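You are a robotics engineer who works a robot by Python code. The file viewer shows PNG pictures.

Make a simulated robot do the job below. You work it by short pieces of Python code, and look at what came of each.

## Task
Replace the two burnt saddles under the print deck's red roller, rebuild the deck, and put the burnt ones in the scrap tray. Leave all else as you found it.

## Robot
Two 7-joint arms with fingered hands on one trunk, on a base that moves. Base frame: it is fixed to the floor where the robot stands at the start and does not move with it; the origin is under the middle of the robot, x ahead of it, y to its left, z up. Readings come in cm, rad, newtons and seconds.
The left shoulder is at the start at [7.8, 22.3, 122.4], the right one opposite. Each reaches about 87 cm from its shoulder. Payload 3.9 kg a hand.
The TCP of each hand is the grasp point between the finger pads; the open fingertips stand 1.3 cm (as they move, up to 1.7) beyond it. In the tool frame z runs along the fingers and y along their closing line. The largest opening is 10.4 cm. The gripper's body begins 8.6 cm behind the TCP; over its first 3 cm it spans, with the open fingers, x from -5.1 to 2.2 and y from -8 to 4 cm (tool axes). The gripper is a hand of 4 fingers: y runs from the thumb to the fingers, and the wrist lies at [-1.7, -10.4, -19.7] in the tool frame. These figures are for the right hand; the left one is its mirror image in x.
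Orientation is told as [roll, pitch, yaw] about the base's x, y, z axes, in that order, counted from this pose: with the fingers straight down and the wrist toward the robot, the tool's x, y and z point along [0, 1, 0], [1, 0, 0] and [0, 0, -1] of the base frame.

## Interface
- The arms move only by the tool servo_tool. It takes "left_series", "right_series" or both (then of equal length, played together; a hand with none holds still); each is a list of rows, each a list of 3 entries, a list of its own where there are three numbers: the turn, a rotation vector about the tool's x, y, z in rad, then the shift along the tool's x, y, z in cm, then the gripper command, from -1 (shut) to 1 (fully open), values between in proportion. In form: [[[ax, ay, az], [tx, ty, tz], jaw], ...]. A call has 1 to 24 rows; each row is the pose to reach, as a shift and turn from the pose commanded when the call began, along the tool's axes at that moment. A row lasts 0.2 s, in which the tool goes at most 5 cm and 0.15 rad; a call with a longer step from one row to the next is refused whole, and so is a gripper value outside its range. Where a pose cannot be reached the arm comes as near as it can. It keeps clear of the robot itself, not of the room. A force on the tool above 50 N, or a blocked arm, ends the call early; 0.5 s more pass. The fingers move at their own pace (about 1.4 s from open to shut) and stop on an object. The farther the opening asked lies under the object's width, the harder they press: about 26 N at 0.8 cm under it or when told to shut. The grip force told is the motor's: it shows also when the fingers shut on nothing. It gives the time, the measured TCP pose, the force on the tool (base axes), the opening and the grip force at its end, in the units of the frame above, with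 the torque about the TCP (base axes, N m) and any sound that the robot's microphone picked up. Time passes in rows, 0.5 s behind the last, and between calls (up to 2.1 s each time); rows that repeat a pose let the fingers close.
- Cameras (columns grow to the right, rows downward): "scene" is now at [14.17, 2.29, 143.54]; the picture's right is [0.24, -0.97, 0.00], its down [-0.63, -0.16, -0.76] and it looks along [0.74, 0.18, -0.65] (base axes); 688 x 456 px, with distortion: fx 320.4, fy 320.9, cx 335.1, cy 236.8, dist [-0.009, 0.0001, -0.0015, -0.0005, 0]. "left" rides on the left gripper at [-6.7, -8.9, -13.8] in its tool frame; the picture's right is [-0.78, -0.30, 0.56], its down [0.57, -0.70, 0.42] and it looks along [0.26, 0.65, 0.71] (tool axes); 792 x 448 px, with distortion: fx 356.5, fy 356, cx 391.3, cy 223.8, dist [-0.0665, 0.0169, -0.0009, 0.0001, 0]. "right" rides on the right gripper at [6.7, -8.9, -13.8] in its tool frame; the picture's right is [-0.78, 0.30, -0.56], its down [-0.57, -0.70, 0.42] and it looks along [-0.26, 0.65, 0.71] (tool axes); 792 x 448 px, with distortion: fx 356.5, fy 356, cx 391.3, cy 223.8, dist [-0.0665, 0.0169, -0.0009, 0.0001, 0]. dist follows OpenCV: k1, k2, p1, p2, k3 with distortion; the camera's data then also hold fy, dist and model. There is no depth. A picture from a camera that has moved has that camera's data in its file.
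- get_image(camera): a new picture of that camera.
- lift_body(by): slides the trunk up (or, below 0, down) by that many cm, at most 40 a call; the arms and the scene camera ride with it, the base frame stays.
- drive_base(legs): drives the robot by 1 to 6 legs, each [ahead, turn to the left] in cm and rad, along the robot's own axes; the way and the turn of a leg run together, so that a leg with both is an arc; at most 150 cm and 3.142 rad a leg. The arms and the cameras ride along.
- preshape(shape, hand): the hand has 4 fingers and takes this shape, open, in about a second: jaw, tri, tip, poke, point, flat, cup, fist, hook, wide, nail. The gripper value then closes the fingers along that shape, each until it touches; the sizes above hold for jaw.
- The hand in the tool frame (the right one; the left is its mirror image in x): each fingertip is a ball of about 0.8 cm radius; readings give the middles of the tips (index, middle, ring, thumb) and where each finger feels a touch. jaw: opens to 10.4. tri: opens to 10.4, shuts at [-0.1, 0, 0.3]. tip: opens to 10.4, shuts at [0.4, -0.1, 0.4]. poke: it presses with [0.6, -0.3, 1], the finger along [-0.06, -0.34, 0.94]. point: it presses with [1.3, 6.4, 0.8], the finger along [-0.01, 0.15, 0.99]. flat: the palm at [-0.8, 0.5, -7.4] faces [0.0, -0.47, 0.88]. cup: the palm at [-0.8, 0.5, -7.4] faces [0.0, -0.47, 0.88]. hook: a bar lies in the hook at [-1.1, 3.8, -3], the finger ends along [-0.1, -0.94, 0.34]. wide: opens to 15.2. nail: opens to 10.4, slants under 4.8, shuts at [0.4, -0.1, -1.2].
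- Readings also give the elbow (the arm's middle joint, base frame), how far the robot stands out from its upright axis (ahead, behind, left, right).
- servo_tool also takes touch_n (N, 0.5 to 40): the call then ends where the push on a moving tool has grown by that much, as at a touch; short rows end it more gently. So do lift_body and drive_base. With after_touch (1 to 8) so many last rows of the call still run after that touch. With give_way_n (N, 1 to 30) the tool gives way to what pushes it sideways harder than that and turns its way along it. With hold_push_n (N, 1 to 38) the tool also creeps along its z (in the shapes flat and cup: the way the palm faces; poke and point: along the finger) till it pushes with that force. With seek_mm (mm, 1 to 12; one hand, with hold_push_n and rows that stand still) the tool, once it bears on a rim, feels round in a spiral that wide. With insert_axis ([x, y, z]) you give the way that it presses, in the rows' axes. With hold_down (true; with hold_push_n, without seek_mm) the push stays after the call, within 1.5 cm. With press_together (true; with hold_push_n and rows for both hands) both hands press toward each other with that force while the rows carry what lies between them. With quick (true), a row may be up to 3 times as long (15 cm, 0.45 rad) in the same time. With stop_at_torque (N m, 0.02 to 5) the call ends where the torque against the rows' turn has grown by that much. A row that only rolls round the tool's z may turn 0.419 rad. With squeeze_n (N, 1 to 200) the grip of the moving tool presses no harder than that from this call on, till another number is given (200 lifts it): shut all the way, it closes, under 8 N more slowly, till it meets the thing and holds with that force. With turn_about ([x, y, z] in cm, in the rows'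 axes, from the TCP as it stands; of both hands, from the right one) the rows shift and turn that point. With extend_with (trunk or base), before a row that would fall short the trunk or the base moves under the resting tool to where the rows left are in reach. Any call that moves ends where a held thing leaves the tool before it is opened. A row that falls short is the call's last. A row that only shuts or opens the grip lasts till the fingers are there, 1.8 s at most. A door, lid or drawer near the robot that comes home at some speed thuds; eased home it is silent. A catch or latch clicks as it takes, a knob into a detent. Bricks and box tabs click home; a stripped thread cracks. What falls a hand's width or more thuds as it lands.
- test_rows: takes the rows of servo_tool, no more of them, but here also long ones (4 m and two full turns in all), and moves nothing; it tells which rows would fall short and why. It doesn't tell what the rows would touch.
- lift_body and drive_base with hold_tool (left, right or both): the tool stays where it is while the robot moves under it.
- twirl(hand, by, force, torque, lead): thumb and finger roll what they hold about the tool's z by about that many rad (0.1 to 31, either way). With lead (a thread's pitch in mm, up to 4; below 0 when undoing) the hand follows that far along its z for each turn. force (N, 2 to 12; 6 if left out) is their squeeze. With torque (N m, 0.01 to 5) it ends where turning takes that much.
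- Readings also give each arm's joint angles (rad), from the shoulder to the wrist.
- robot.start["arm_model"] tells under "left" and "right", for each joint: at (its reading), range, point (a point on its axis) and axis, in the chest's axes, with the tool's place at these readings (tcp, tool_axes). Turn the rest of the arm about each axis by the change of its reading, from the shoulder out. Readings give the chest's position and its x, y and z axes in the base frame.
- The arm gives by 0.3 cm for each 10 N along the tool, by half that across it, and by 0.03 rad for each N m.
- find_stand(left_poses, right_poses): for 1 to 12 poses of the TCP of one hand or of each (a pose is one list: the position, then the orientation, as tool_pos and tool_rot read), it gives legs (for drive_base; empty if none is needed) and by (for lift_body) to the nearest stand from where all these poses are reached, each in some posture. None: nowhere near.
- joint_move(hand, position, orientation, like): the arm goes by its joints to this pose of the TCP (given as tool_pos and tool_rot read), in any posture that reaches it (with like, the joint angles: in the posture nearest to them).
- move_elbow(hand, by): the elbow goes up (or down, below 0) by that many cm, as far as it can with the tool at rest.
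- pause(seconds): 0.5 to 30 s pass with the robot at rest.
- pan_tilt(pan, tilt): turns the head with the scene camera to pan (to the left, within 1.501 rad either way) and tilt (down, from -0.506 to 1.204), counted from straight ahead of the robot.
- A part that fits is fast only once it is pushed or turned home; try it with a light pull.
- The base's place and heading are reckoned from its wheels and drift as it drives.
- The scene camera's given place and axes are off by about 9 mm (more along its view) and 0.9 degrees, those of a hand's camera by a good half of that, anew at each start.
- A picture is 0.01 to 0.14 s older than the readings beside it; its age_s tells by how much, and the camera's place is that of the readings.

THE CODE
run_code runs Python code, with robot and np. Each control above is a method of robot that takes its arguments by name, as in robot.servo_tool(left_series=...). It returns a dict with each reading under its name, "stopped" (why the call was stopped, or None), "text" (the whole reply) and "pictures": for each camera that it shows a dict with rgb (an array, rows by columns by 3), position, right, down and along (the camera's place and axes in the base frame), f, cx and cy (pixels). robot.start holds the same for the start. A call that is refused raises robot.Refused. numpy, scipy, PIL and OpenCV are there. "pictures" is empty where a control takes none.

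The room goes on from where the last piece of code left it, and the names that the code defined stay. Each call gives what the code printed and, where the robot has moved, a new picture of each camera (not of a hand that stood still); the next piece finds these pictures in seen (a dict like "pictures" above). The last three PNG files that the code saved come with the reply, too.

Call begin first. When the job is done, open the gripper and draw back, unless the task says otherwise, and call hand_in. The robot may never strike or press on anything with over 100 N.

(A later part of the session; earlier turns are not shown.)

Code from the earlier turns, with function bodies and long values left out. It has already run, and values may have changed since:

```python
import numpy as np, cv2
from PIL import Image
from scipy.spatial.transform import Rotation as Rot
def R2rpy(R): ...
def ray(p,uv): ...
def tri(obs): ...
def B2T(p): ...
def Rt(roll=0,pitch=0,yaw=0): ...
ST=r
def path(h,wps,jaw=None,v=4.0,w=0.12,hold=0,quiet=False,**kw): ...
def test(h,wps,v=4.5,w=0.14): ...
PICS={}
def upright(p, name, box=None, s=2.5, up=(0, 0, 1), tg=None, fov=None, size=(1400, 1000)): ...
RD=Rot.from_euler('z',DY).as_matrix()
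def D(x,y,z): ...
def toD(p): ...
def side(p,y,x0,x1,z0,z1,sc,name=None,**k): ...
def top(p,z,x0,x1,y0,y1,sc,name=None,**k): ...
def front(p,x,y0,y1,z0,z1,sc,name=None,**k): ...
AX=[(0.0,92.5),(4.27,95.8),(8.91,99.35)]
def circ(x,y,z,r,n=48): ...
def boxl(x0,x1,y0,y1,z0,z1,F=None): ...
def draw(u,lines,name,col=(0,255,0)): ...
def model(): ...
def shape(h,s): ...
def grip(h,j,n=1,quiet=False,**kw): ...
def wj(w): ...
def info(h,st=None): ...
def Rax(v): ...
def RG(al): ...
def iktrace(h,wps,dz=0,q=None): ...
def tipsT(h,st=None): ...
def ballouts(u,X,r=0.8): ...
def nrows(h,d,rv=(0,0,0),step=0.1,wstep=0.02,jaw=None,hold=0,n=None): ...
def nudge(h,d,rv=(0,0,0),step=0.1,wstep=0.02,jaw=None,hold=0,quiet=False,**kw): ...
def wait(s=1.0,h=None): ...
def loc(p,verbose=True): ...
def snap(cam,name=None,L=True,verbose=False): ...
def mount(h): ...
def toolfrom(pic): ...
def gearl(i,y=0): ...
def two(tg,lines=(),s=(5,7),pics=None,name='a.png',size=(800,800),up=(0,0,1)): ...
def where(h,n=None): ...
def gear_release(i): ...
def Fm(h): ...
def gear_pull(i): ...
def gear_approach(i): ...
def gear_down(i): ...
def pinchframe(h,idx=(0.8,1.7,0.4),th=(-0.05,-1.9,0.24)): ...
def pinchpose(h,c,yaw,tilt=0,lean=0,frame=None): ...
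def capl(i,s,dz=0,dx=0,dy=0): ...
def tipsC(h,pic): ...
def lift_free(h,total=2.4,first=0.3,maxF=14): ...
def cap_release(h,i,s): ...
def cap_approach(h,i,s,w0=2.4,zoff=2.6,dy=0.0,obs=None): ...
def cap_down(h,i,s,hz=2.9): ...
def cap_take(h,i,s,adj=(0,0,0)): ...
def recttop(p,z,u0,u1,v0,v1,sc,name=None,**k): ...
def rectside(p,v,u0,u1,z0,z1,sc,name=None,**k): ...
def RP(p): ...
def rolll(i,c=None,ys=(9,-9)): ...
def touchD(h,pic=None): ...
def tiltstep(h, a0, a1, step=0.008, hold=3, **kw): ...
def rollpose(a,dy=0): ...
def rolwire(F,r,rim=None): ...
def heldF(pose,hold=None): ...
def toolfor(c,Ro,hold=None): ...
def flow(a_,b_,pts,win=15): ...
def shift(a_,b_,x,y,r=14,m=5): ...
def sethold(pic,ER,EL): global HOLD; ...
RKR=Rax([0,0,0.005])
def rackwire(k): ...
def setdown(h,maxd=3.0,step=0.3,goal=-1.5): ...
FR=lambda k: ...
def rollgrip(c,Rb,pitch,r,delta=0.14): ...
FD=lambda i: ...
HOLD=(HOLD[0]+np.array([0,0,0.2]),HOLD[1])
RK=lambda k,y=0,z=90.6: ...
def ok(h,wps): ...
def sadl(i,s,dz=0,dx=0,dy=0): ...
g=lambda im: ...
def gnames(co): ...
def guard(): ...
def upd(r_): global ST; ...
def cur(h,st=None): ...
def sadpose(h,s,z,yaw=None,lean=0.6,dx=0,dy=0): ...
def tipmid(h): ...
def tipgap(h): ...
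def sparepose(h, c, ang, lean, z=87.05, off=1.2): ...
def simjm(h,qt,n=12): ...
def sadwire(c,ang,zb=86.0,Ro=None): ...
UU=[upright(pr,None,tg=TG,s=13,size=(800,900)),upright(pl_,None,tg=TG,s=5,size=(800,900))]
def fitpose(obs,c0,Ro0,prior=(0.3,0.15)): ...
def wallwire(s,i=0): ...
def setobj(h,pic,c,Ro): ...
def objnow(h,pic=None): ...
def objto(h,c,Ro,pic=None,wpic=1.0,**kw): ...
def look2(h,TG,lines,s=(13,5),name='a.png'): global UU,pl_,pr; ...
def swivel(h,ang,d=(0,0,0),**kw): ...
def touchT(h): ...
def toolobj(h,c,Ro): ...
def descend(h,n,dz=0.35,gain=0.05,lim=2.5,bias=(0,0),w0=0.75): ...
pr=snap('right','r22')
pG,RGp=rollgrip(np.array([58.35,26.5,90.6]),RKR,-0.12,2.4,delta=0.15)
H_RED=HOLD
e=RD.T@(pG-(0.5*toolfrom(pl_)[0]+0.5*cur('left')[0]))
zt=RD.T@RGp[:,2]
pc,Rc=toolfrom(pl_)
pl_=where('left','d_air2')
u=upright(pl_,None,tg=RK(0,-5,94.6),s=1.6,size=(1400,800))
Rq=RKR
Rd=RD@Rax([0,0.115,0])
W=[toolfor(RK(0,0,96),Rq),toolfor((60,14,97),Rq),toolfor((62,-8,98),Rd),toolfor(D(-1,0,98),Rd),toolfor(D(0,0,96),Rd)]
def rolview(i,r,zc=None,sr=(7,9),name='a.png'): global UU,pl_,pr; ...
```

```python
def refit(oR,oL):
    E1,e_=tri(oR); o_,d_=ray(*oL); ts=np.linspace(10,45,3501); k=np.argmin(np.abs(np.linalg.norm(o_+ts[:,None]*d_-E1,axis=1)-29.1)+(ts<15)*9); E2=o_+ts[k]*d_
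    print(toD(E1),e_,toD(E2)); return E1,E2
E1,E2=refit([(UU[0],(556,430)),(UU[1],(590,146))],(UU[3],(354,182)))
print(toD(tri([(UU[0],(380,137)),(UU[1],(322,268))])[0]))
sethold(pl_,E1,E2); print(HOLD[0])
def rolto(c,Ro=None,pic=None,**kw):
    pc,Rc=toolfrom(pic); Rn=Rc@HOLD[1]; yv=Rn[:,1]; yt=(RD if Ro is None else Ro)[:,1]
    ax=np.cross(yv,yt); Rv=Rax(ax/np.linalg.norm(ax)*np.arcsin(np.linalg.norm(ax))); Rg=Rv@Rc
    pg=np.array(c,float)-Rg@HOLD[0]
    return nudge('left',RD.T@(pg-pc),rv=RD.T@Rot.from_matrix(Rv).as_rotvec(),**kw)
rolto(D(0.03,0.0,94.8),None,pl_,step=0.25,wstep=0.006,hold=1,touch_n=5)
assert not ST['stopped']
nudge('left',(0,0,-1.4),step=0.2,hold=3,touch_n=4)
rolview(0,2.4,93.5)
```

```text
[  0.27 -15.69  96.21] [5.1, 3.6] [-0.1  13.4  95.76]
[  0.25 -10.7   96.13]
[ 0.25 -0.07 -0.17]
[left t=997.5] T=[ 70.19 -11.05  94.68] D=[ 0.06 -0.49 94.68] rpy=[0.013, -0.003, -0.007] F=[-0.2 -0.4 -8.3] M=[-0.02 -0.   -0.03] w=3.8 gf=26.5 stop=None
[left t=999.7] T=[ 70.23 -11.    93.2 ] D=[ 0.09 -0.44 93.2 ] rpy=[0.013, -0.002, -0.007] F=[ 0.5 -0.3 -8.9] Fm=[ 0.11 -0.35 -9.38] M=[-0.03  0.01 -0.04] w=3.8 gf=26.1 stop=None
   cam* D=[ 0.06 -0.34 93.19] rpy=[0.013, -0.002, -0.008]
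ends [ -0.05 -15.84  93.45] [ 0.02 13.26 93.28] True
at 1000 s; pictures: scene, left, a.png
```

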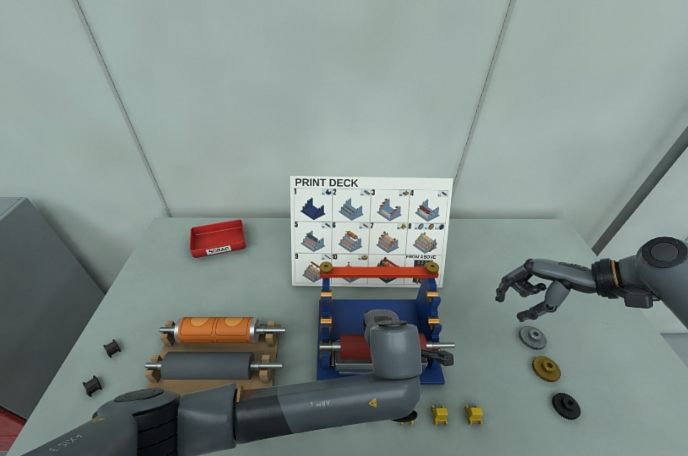

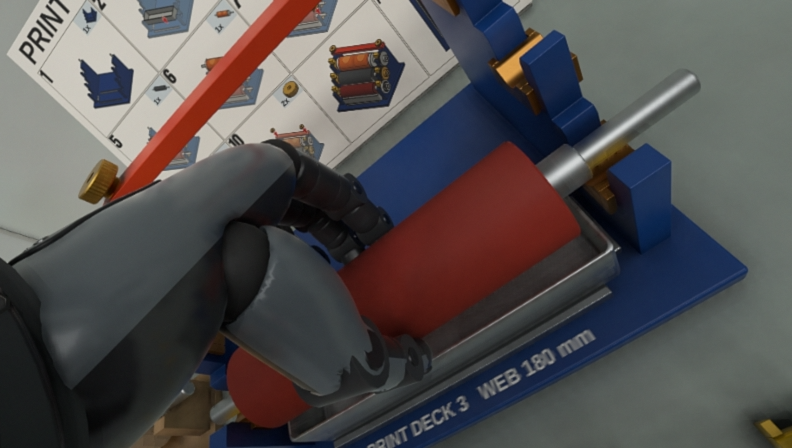

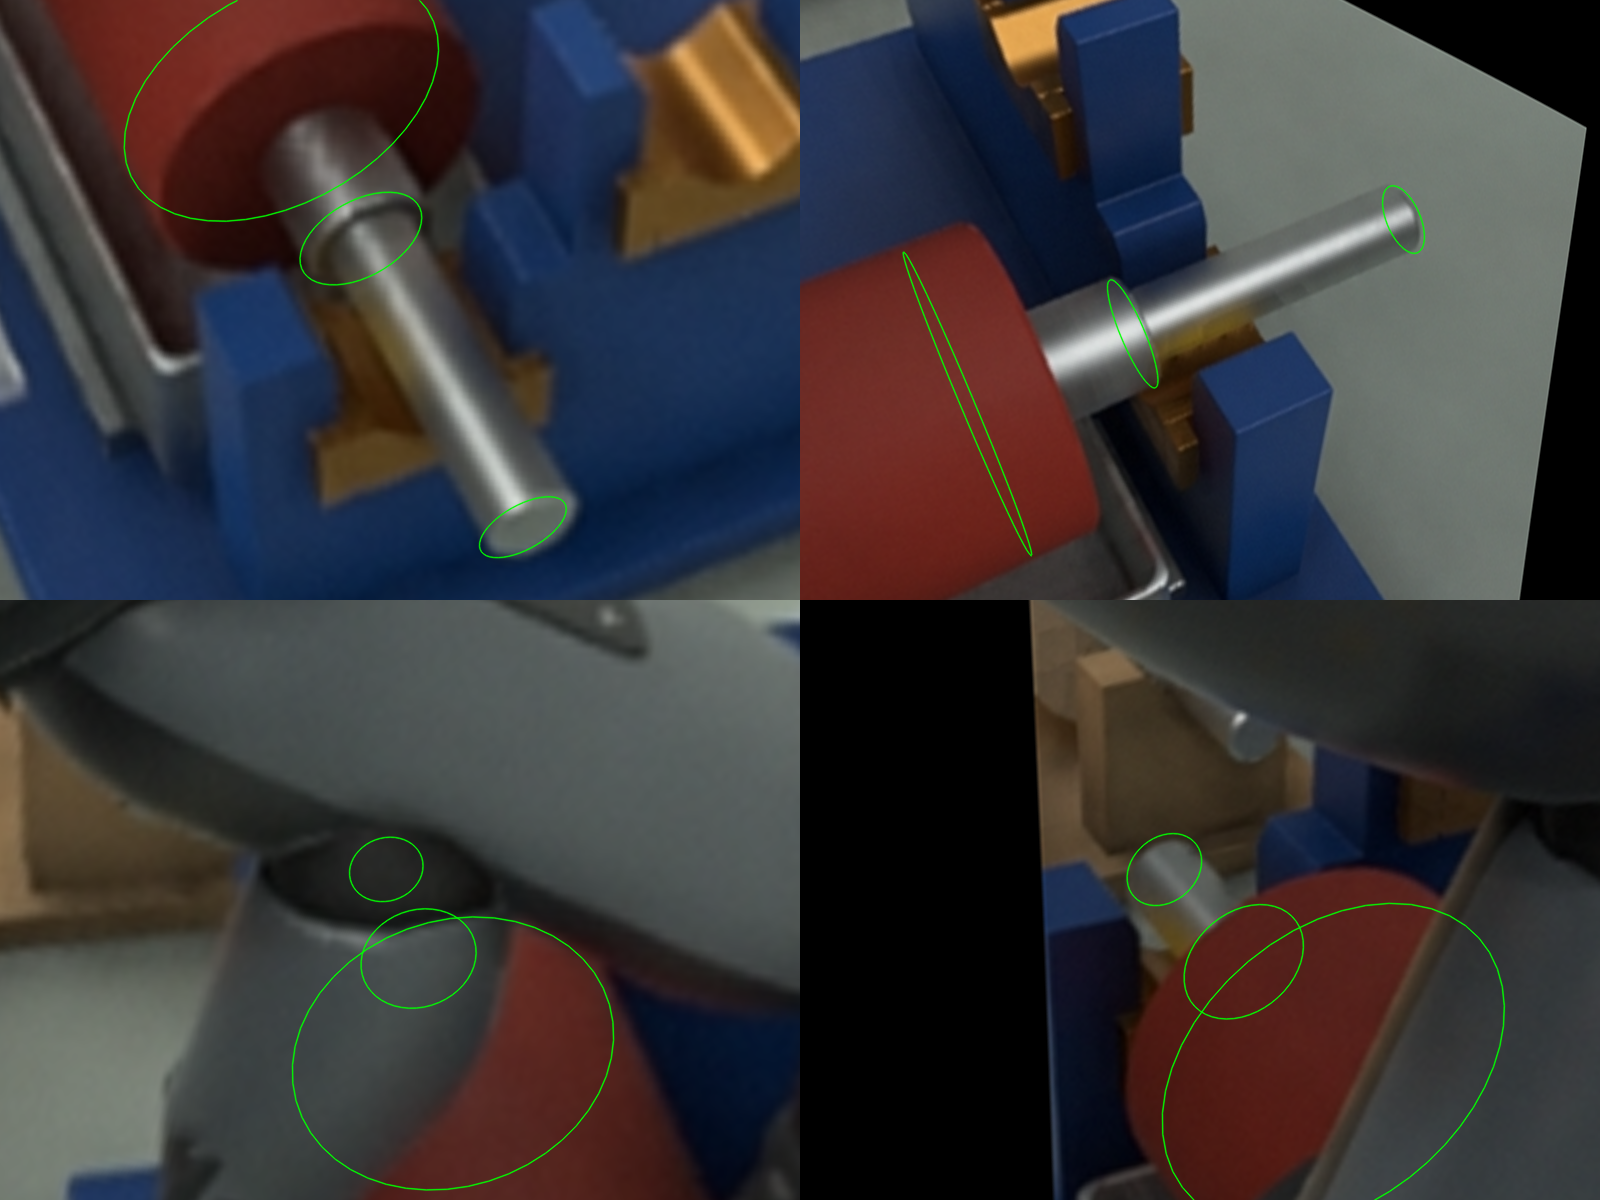

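```python
nudge('left',(0.03,0.12,-0.3),rv=(0.004,0,0),step=0.1,hold=2)
for k in range(7):
    nudge('left',(0,0,-0.2),step=0.07,hold=3); f_=Fm('left')
    if f_[2]>-2: break
touchD('left')
rolview(0,2.4,93)
pa_=PICS['d_grip']
ims=[upright(pc,None,tg=D(0,-12,93),s=3.5,size=(800,700))['rgb'] for pc in (pl_,pa_)]; Image.fromarray(np.hstack(ims)).save('b.png')
```

```text
[left t=1001.4] T=[ 70.19 -10.8   92.95] D=[ 0.06 -0.24 92.95] rpy=[0.02, 0.0, -0.007] F=[ 0.  -0.2 -9.3] Fm=[-0.14 -0.13 -9.27] M=[-0.    0.03  0.03] w=3.8 gf=25.5 stop=None
[left t=1003.1] T=[ 70.21 -10.68  92.78] D=[ 0.08 -0.12 92.78] rpy=[0.02, 0.0, -0.007] F=[ 0.8  0.5 -9.2] Fm=[ 0.28  0.22 -9.11] M=[-0.03  0.02 -0.01] w=3.85 gf=25.9 stop=None
[left t=1004.8] T=[ 70.14 -10.8   92.53] D=[ 0.   -0.24 92.53] rpy=[0.02, 0.0, -0.007] F=[ 0.2 -0.1 -8.9] Fm=[-0.12  0.02 -9.38] M=[-0.03  0.01  0.01] w=3.79 gf=26.3 stop=None
[left t=1006.5] T=[ 70.14 -10.7   92.39] D=[ 0.01 -0.14 92.39] rpy=[0.02, 0.0, -0.007] F=[ 0.2  0.7 -7.8] Fm=[ 0.6  -0.12 -8.5 ] M=[-0.01  0.01  0.02] w=3.79 gf=25.6 stop=None
[left t=1008.2] T=[ 70.12 -10.79  92.3 ] D=[-0.01 -0.23 92.3 ] rpy=[0.02, -0.002, -0.007] F=[ 2.2 -0.7 -2.8] Fm=[ 1.23  0.53 -3.07] M=[0.03 0.02 0.01] w=3.81 gf=25.9 stop=None
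[left t=1009.9] T=[ 70.11 -10.79  92.26] D=[-0.02 -0.23 92.26] rpy=[0.02, -0.002, -0.007] F=[3.5 1.1 2.9] Fm=[2.35 0.91 2.02] M=[ 0.05  0.05 -0.02] w=3.88 gf=26.2 stop=None
touch [[2.41, -1.16, 91.93], [2.38, 0.89, 92.08], [2.37, 2.94, 92.22], [-2.42, -0.21, 92.05]]
   cam* D=[ 0.04 -0.18 92.28] rpy=[0.021, -0.002, -0.008]
ends [ -0.05 -15.69  92.41] [ 0.   13.41 92.49] True
at 1010 s; pictures: scene, left, a.png, b.png
```

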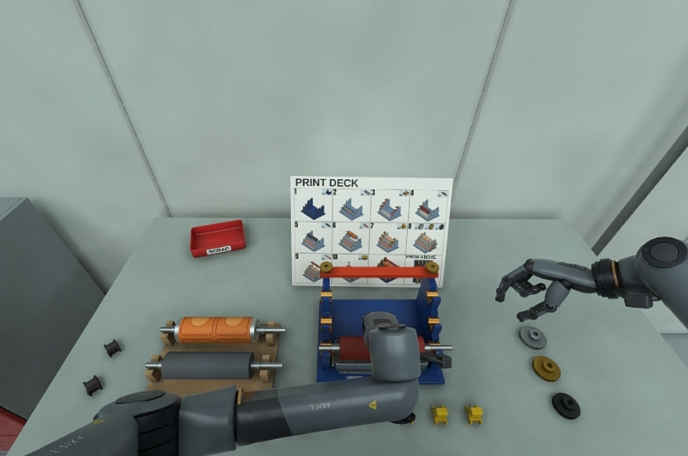

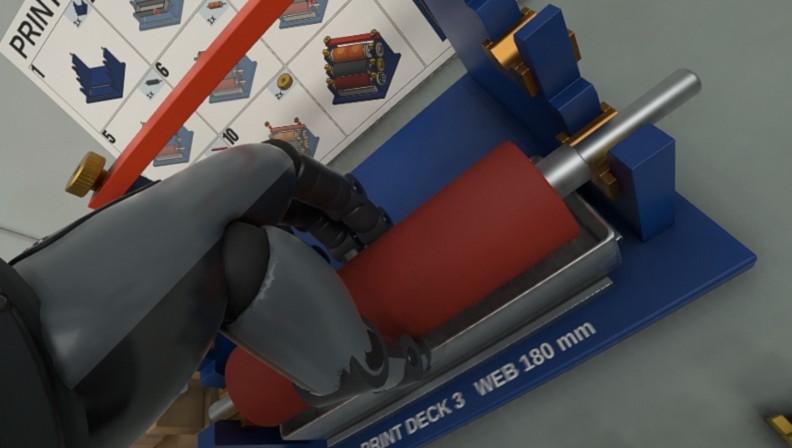

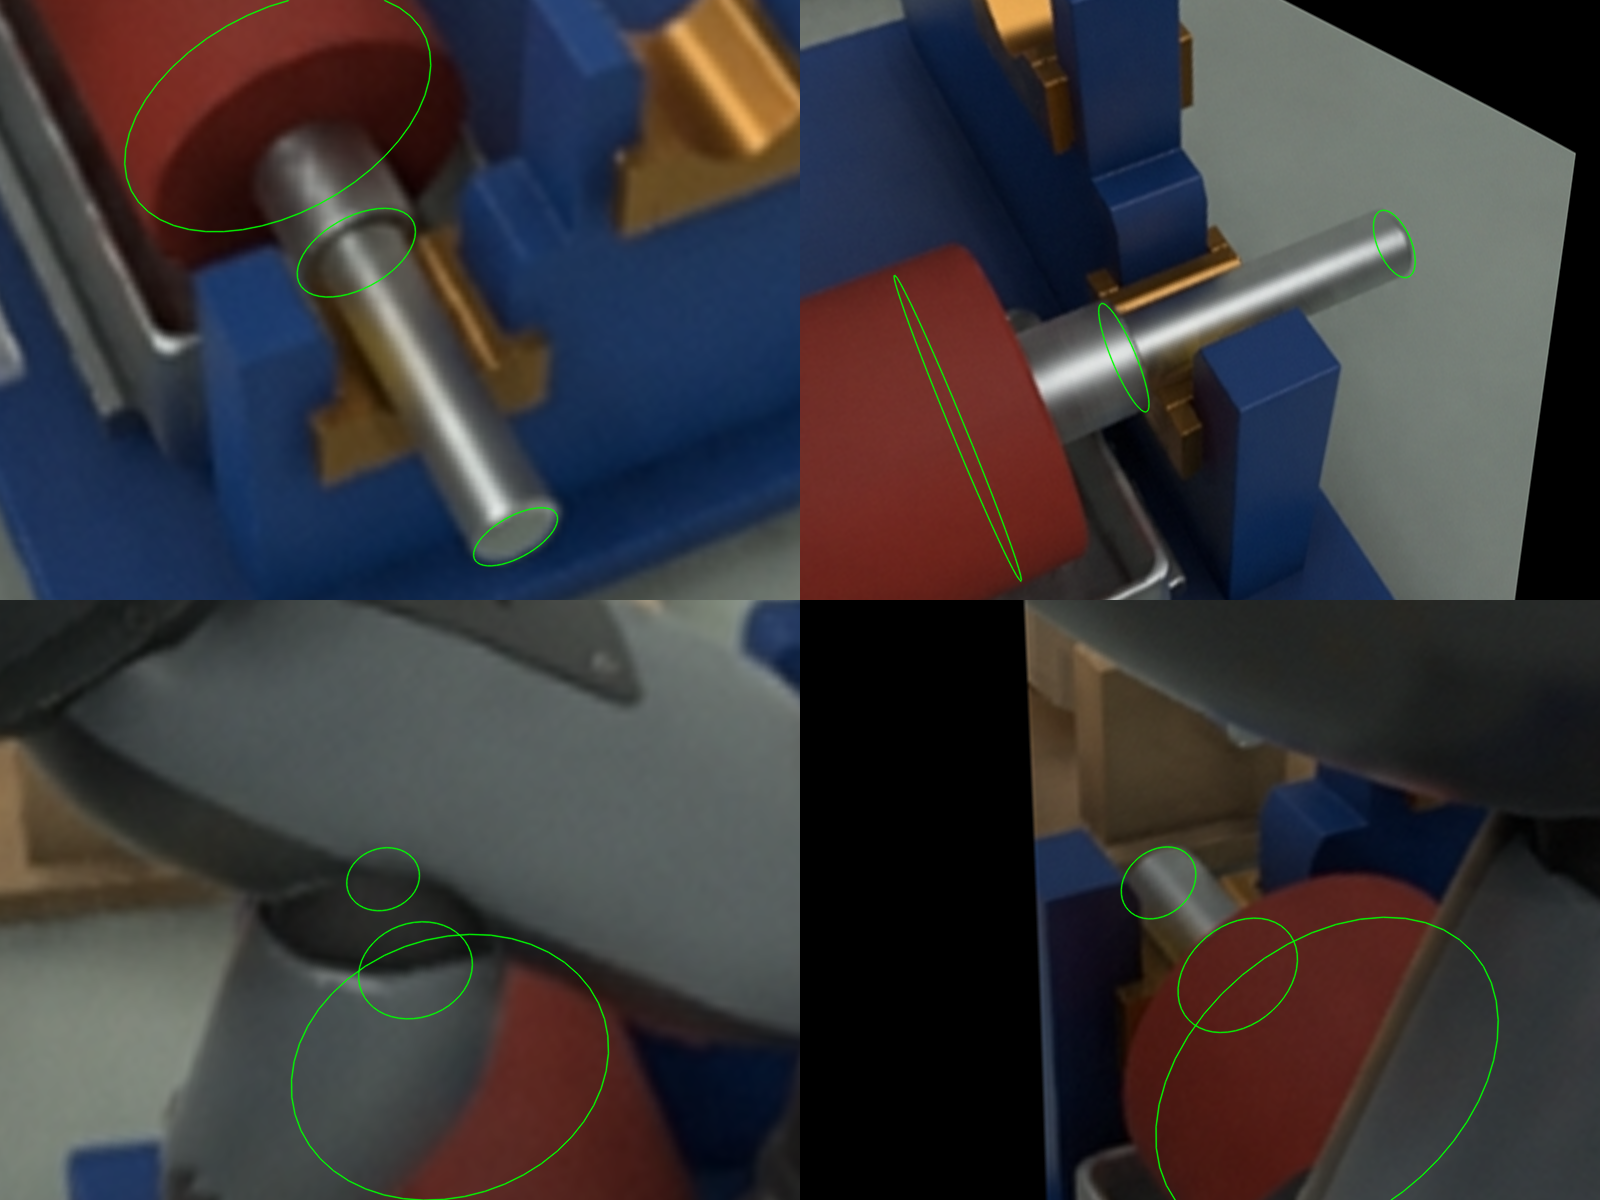

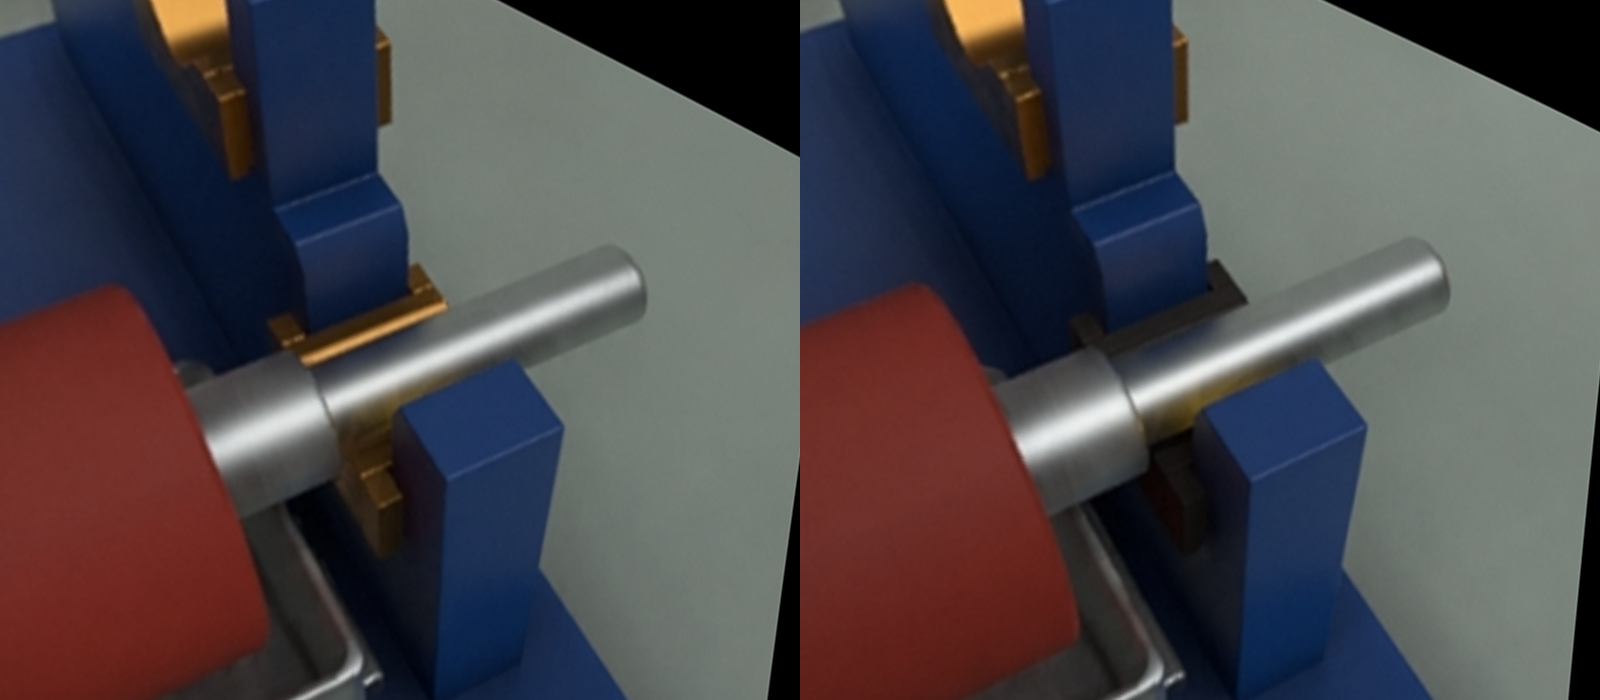

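```python
nudge('left',(0.1,0.0,0.08),step=0.07,hold=2)
grip('left',wj(5.7),n=2); touchD('left')
nudge('left',(0,0,6),step=0.5,hold=1,touch_n=4)
pG,RGp=rollgrip(RK(1,-0.3),RKR,-0.3,2.7,delta=0.16); print(pG,R2rpy(RGp))
p0_,Rc_=cur('left')
W=[(p0_+[0,0,5],None),(np.array([69,12,104]),RD@Rt(0,-0.15,0)),(pG+[-1,0,11],RGp),(pG-RGp[:,2]*4.5,RGp)]
print(ST['left_joint angles'],B2T(ST['left_elbow']))
upd(robot.move_elbow(hand='left',by=10)); print(ST['left_joint angles'],B2T(ST['left_elbow']))
test('left',W+[(pG,RGp)])
```

```text
[left t=1011.2] T=[ 70.13 -10.8   92.27] D=[-0.01 -0.24 92.27] rpy=[0.02, -0.002, -0.009] F=[-0.4  0.6  0.4] Fm=[0.67 0.46 1.18] M=[0.04 0.02 0.01] w=3.88 gf=26.4 stop=None
[left t=1014.3] T=[ 70.02 -10.69  92.34] D=[-0.11 -0.13 92.34] rpy=[0.02, -0.002, -0.007] F=[ 0.1 -0.8  0.1] Fm=[ 0.14  0.2  -1.73] M=[-0.01  0.01  0.03] w=5.83 gf=0.2 stop=None
   tips [[-1.02, 3.6, 0.4], [1.14, 3.77, 0.35], [3.25, 3.59, -0.01], [-0.03, -3.81, 0.34]]
touch []
[left t=1017.1] T=[ 70.23 -10.69  98.04] D=[ 0.1  -0.13 98.04] rpy=[0.02, -0.002, -0.007] F=[-0.7 -0.1 -0.7] M=[-0.02  0.05  0.01] w=5.83 gf=0.1 stop=None
[66.94 26.15 90.41] [-0.  -0.3  0. ]
[0.635, 0.199, -1.236, 1.665, 0.012, -1.538, 1.396] [ 48.04  23.5  114.58]
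[1.077, 0.36, -1.6, 1.749, 0.391, -1.443, 1.812] [ 56.31  24.75 124.51]
every row is in reach
left fingertips at the last pose, as now bent (base frame): [[60.8, 43.5, 90.9], [60.3, 45.6, 91.0], [59.5, 47.6, 91.3], [53.7, 42.5, 88.8]]
at 1018 s; pictures: scene, left
```

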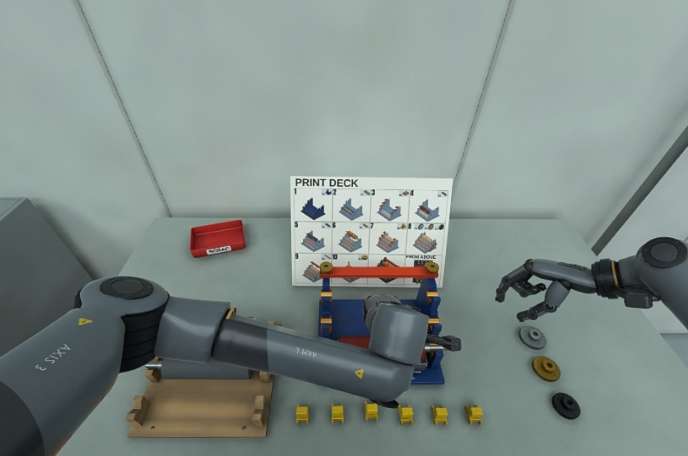

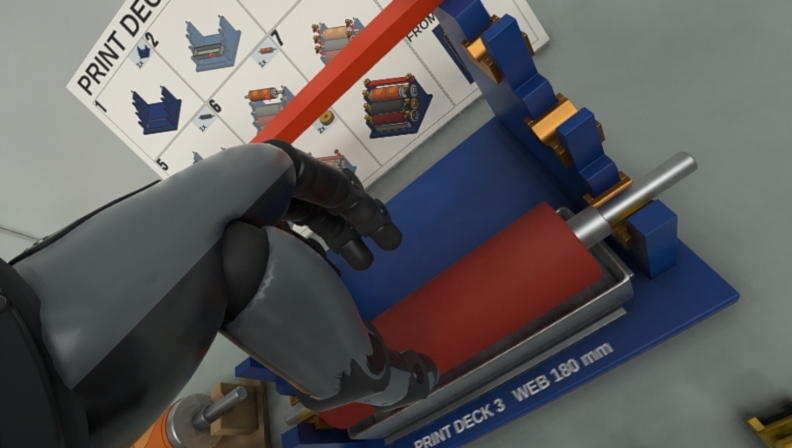

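```python
path('left',W[:2],v=2.5,w=0.06,hold=2); print(ST['left_joint angles'],B2T(ST['left_elbow']))
pl_=where('left','l23'); pr=snap('right','r23')
two(D(0,12,93),rolwire(FD(0),2.4),s=(10,5),size=(800,700))
assert ok('left',W[2:]+[(pG,RGp)])
path('left',W[2:],v=2,w=0.06,hold=2,jaw=wj(6.3)); print(ST['left_joint angles'],B2T(ST['left_elbow']))
pl_=where('left','y_above')
u=upright(pl_,None,tg=RK(1,-7,90.6),s=2.4,size=(1400,700)); draw(u,rolwire(FR(1),2.7),'b.png');
```

```text
[left t=1021.7] T=[ 68.96  11.89 103.82] D=[ -0.98  22.45 103.82] rpy=[0.002, -0.152, 0.007] F=[0.4 0.6 0.1] Fm=[-0.04  0.11  0.26] M=[-0.01  0.01  0.02] w=5.82 gf=0.1 stop=None
[0.913, 1.196, -1.613, 2.358, 0.056, -1.258, 1.815] [ 46.72  45.39 131.83]
   cam* D=[ -1.04  22.44 103.82] rpy=[0.001, -0.154, 0.007]
[left t=1024.6] T=[65.49 26.21 94.74] D=[-4.32 36.81 94.74] rpy=[-0.0, -0.296, 0.004] F=[-0.1  0.7 -0.1] Fm=[ 0.14 -0.75 -0.54] M=[0.02 0.02 0.04] w=6.44 gf=0.0 stop=None
[0.614, 1.478, -1.716, 2.119, -0.649, -0.885, 2.241] [ 37.86  49.85 133.79]
   cam D=[-4.28 36.79 94.72] rpy=[-0.003, -0.296, 0.004]
at 1025 s; pictures: scene, left, a.png, b.png
```

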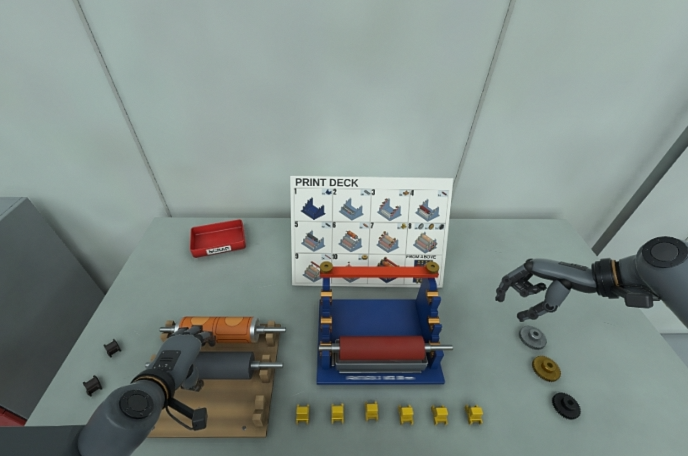

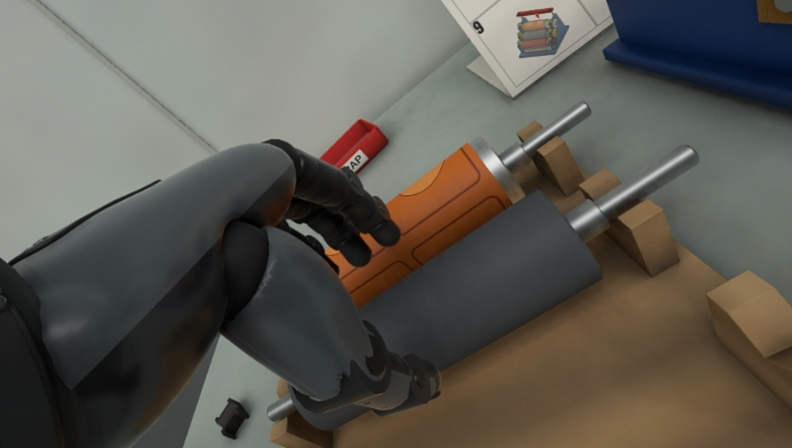

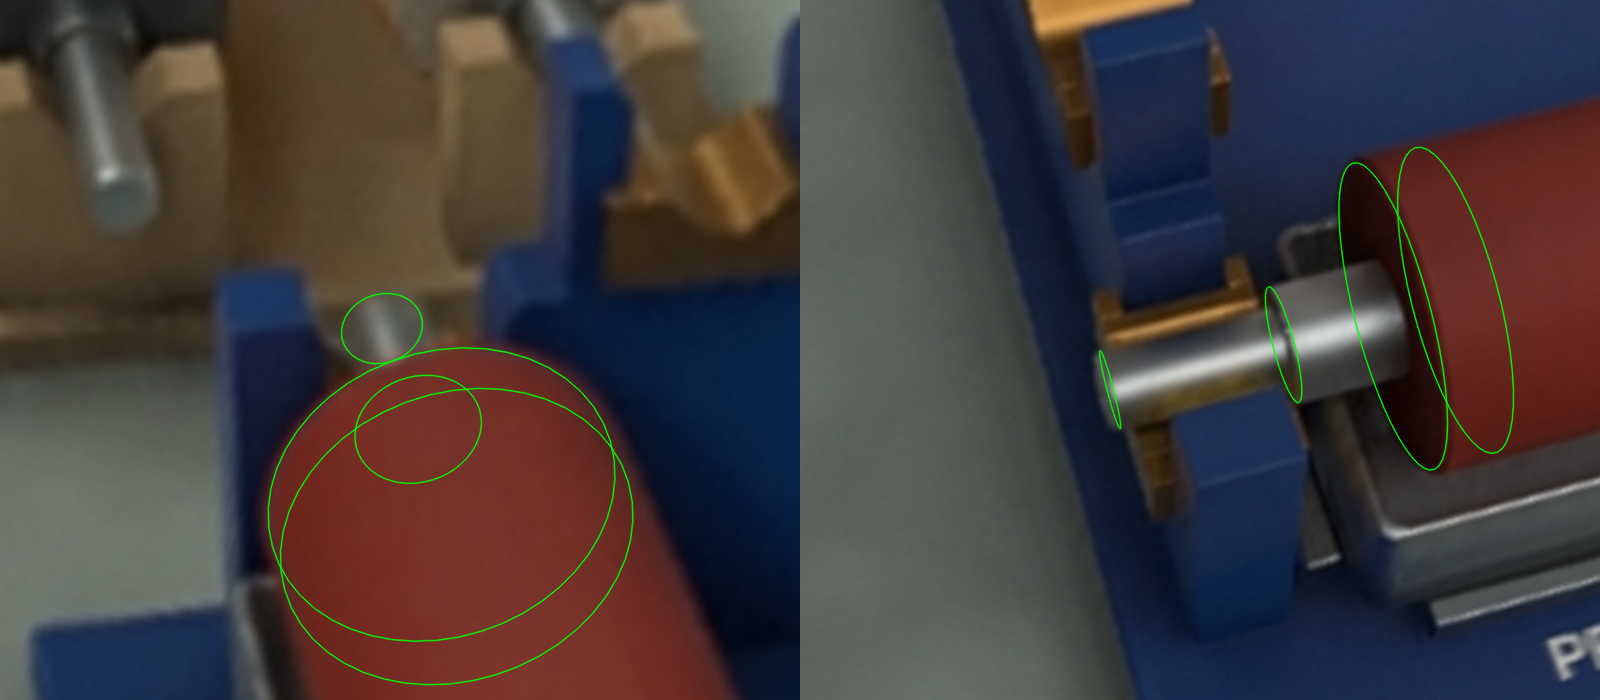

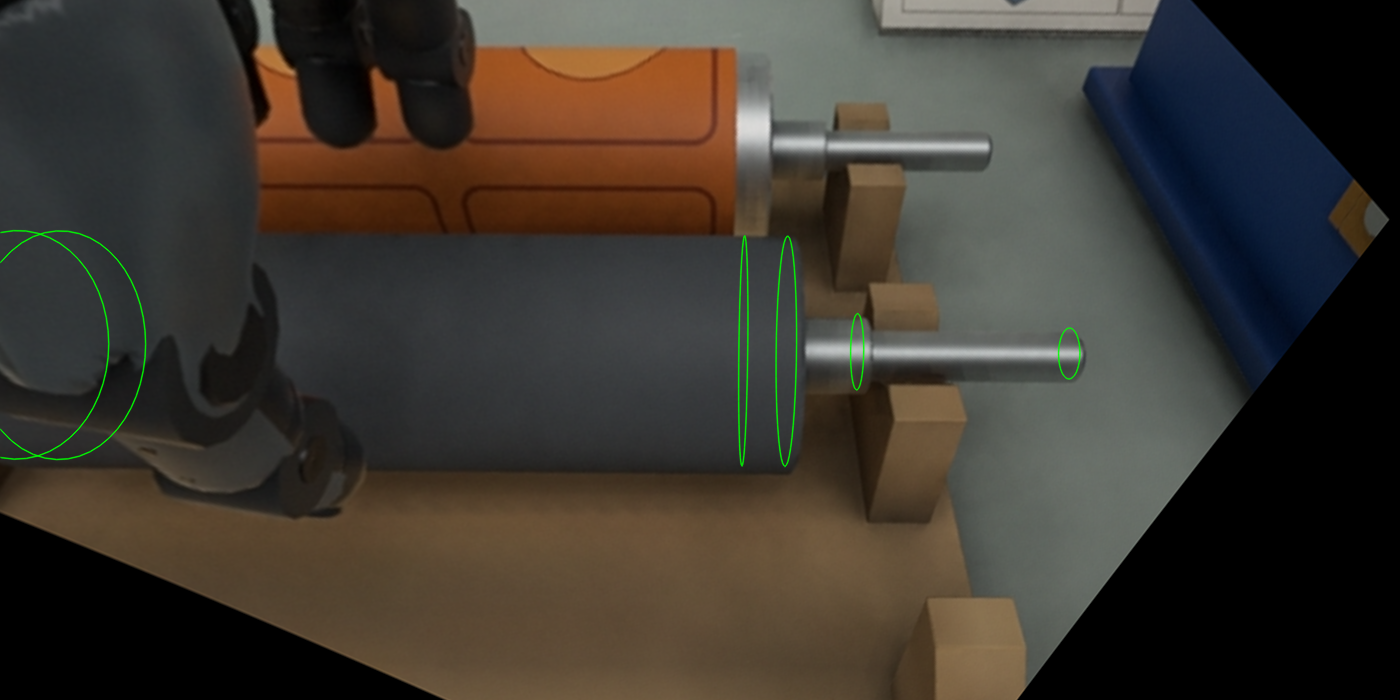

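```python
OFF1=-0.22
pG,RGp=rollgrip(RK(1,OFF1-0.25),RKR,-0.3,2.7,delta=0.17)
e=RD.T@(pG-(0.7*toolfrom(pl_)[0]+0.3*cur('left')[0])); zt=RD.T@RGp[:,2]; print(e)
nudge('left',e-zt*1.0,step=0.35,touch_n=3,quiet=True); assert not ST['stopped']
nudge('left',zt*1.0,step=0.1,touch_n=3,hold=2); touchT('left')
grip('left',-1,n=8,squeeze_n=200); touchT('left')
pl_=where('left','y_grip2')
sethold(pl_,RK(1,OFF1-15.75),RK(1,OFF1+13.35)); print(HOLD[0])
u0=upright(pl_,None,tg=RK(1,-5,90.6),s=1.5,size=(1400,600)); i0=draw(u0,rolwire(heldF(toolfrom(pl_)),2.7),'a.png')
for k in range(4): nudge('left',(0,0,0.4),step=0.1,hold=2)
nudge('left',(0,0,2.6),step=0.3,hold=3,touch_n=6); print(ST['left_fingertips'])
pl_=where('left','y_air4')
u=upright(pl_,None,tg=RK(1,-5,94.2),s=1.5,size=(1400,600)); Image.fromarray(np.vstack([i0,draw(u,rolwire(heldF(toolfrom(pl_)),2.7),'a.png')])).save('a.png')
```

```text
[ 1.42 -0.23 -4.35]
[left t=1029.8] T=[66.96 26.   90.37] D=[-2.86 36.58 90.37] rpy=[-0.001, -0.297, 0.003] F=[-0.7 -0.1  0. ] Fm=[ 0.22 -0.16 -0.09] M=[-0.01  0.01 -0.01] w=6.44 gf=0.1 stop=None
touchT []
[left t=1032.9] T=[67.15 25.9  90.3 ] D=[-2.67 36.48 90.3 ] rpy=[-0.002, -0.295, -0.001] F=[ 1.6 -0.2 -0.2] Fm=[ 1.28 -0.44  0.07] M=[ 0.02  0.02 -0.05] w=4.39 gf=25.7 stop=None
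   tips [[-1.09, 3.09, 0.39], [1.09, 3.15, 0.36], [3.17, 3.23, -0.01], [0.07, -3.33, 0.34]]
touchT [[69.81, 24.92, 90.89], [69.73, 26.99, 90.89], [69.73, 29.08, 91.15], [64.56, 25.87, 89.33]]
   cam D=[-2.82 36.47 90.25] rpy=[-0.002, -0.295, 0.002]
[ 0.29 -0.01 -0.37]
[left t=1034.2] T=[67.07 25.94 90.48] D=[-2.75 36.52 90.48] rpy=[-0.004, -0.293, -0.001] F=[ 3.9 -2.7 -8.6] Fm=[ 3.91 -2.08 -8.73] M=[ 0.02 -0.06 -0.06] w=4.34 gf=25.7 stop=None
[left t=1035.7] T=[66.97 26.02 90.72] D=[-2.85 36.6  90.72] rpy=[-0.004, -0.293, 0.005] F=[ -0.8  -0.6 -15.5] Fm=[  1.44   0.51 -13.62] M=[-0.04 -0.04 -0.02] w=4.24 gf=25.6 stop=None
[left t=1037.4] T=[67.03 26.06 91.43] D=[-2.79 36.65 91.43] rpy=[-0.004, -0.295, 0.005] F=[  0.7  -0.7 -15.5] Fm=[ -0.05  -0.07 -15.44] M=[-0.04 -0.06  0.01] w=4.23 gf=25.9 stop=None
[left t=1039.3] T=[67.04 25.75 92.  ] D=[-2.79 36.33 92.  ] rpy=[-0.006, -0.295, 0.005] F=[  0.5   0.6 -16. ] Fm=[  0.21  -0.02 -15.52] M=[-0.04 -0.06  0.01] w=4.21 gf=26.4 stop=None
[left t=1041.9] T=[67.06 25.93 94.6 ] D=[-2.76 36.51 94.6 ] rpy=[-0.006, -0.295, 0.005] F=[ -0.2  -0.2 -15.4] Fm=[  0.38  -0.05 -15.52] M=[-0.   -0.04  0.  ] w=4.21 gf=26.1 stop=None
[[-1.03, 2.99, 0.36], [1.16, 3.13, 0.41], [3.21, 3.09, 0.06], [0.02, -3.44, 0.22]]
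   cam D=[-2.79 36.5  94.6 ] rpy=[-0.005, -0.295, 0.005]
at 1042 s; pictures: scene, left, a.png
```

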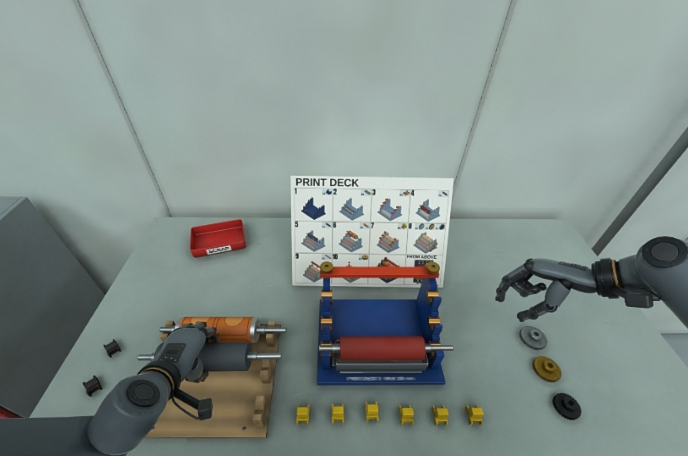

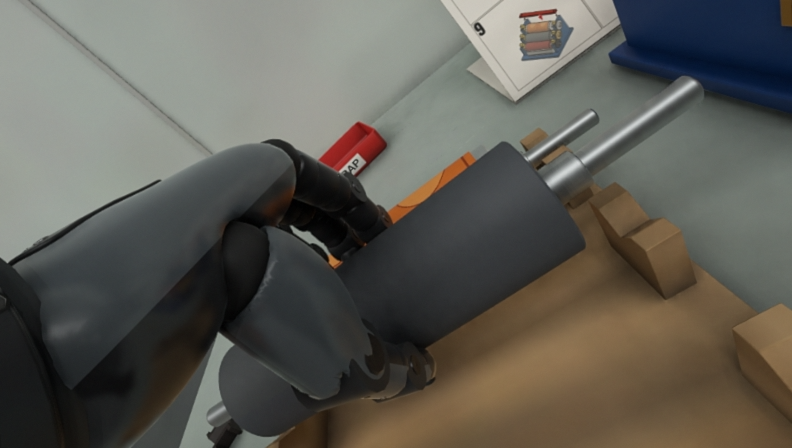

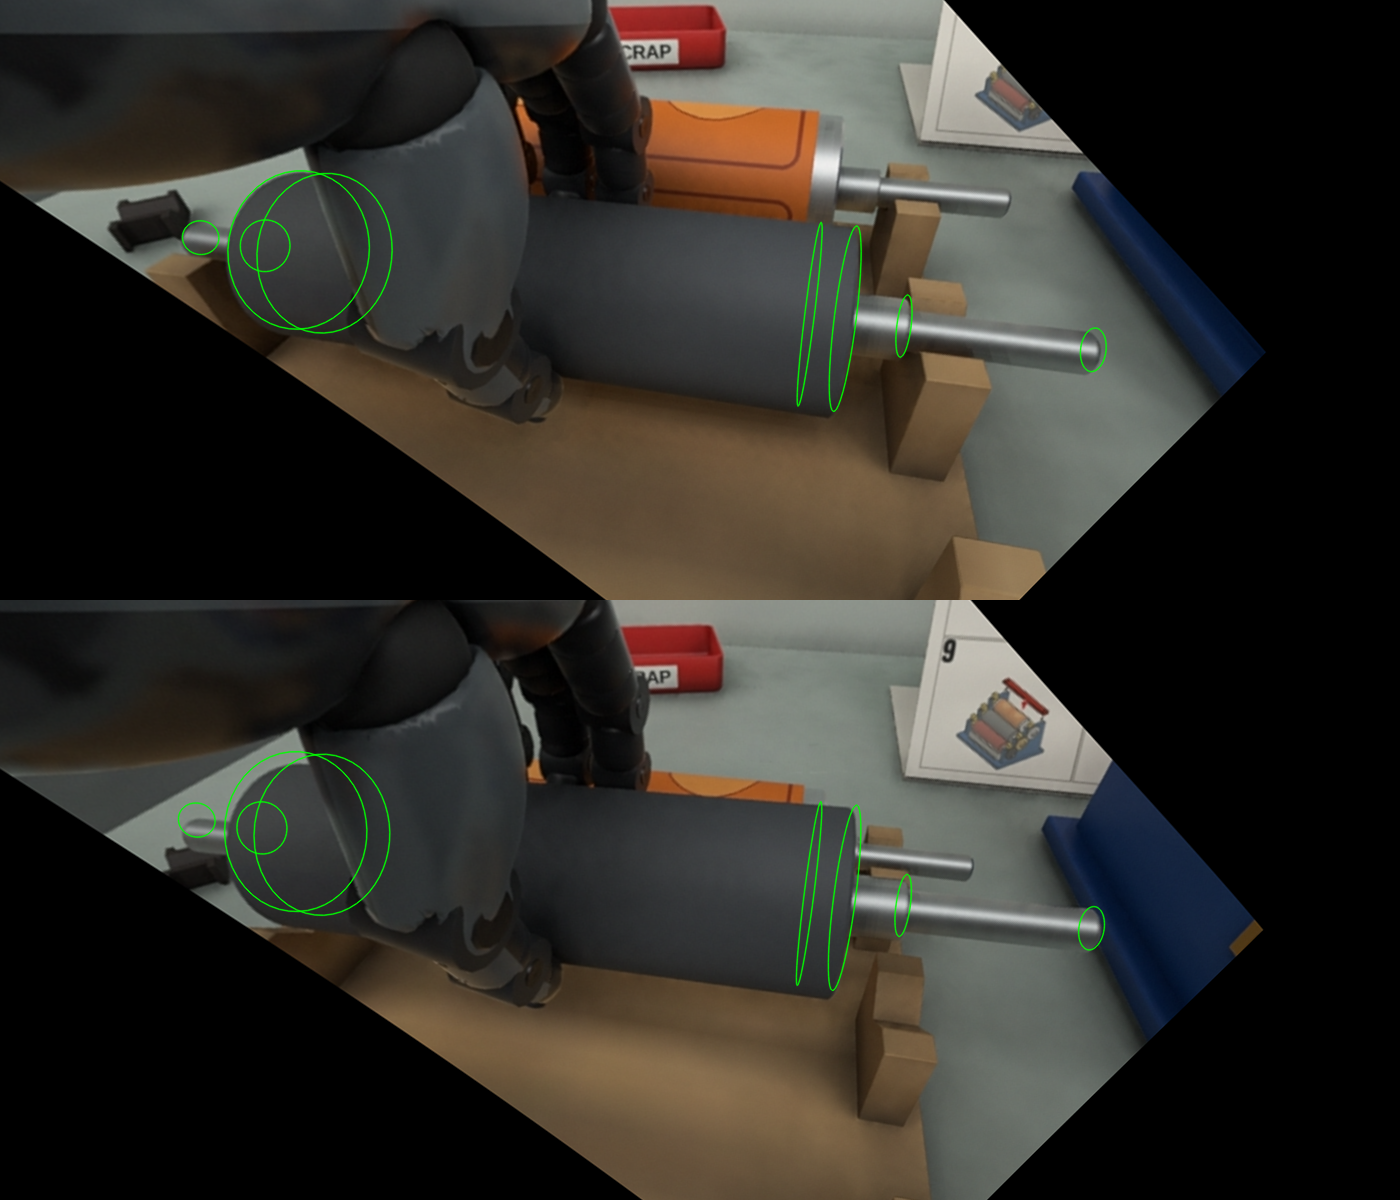

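```python
Rq=RKR@Rax([0.015,0,0]); Rd=RD@Rax([0.02,0,0])@Rax([0,0.53,0]); Rm_=RD@Rax([0.02,0,0])@Rax([0,0.3,0])
W=[toolfor(RK(1,0,100),Rq),toolfor(RK(1,-4,103.5),Rq@Rax([0,0.1,0])),toolfor(D(0.5,14,104),Rm_),toolfor(D(2.5,0,104),Rd),toolfor(D(4.27,0,102),Rd),toolfor(D(4.27,0,100),Rd)]
assert ok('left',W+[toolfor(D(4.27,0,95.8),Rd)])
path('left',W,v=2.2,w=0.05,hold=2); print(ST['left_fingertips'],B2T(ST['left_elbow']),ST['left_joint angles'])
rolview(1,2.7,98.3)
```

```text
[left t=1048.9] T=[ 74.31 -10.96  99.52] D=[ 4.18 -0.44 99.52] rpy=[0.022, 0.236, 0.005] F=[  0.4   0.3 -15.7] Fm=[  0.07  -0.24 -15.74] M=[-0.05  0.   -0.02] w=4.19 gf=26.1 stop=None
[[-1.06, 3.12, 0.47], [1.11, 3.12, 0.48], [3.19, 3.16, 0.08], [0.02, -3.44, 0.22]] [ 58.08  23.4  127.3 ] [1.187, 0.337, -1.48, 1.574, 0.784, -1.358, 1.597]
   cam* D=[ 4.19 -0.45 99.59] rpy=[0.023, 0.235, 0.007]
ends [  4.19 -15.92  99.55] [  4.33  13.17 100.29] True
at 1049 s; pictures: scene, left, a.png
```

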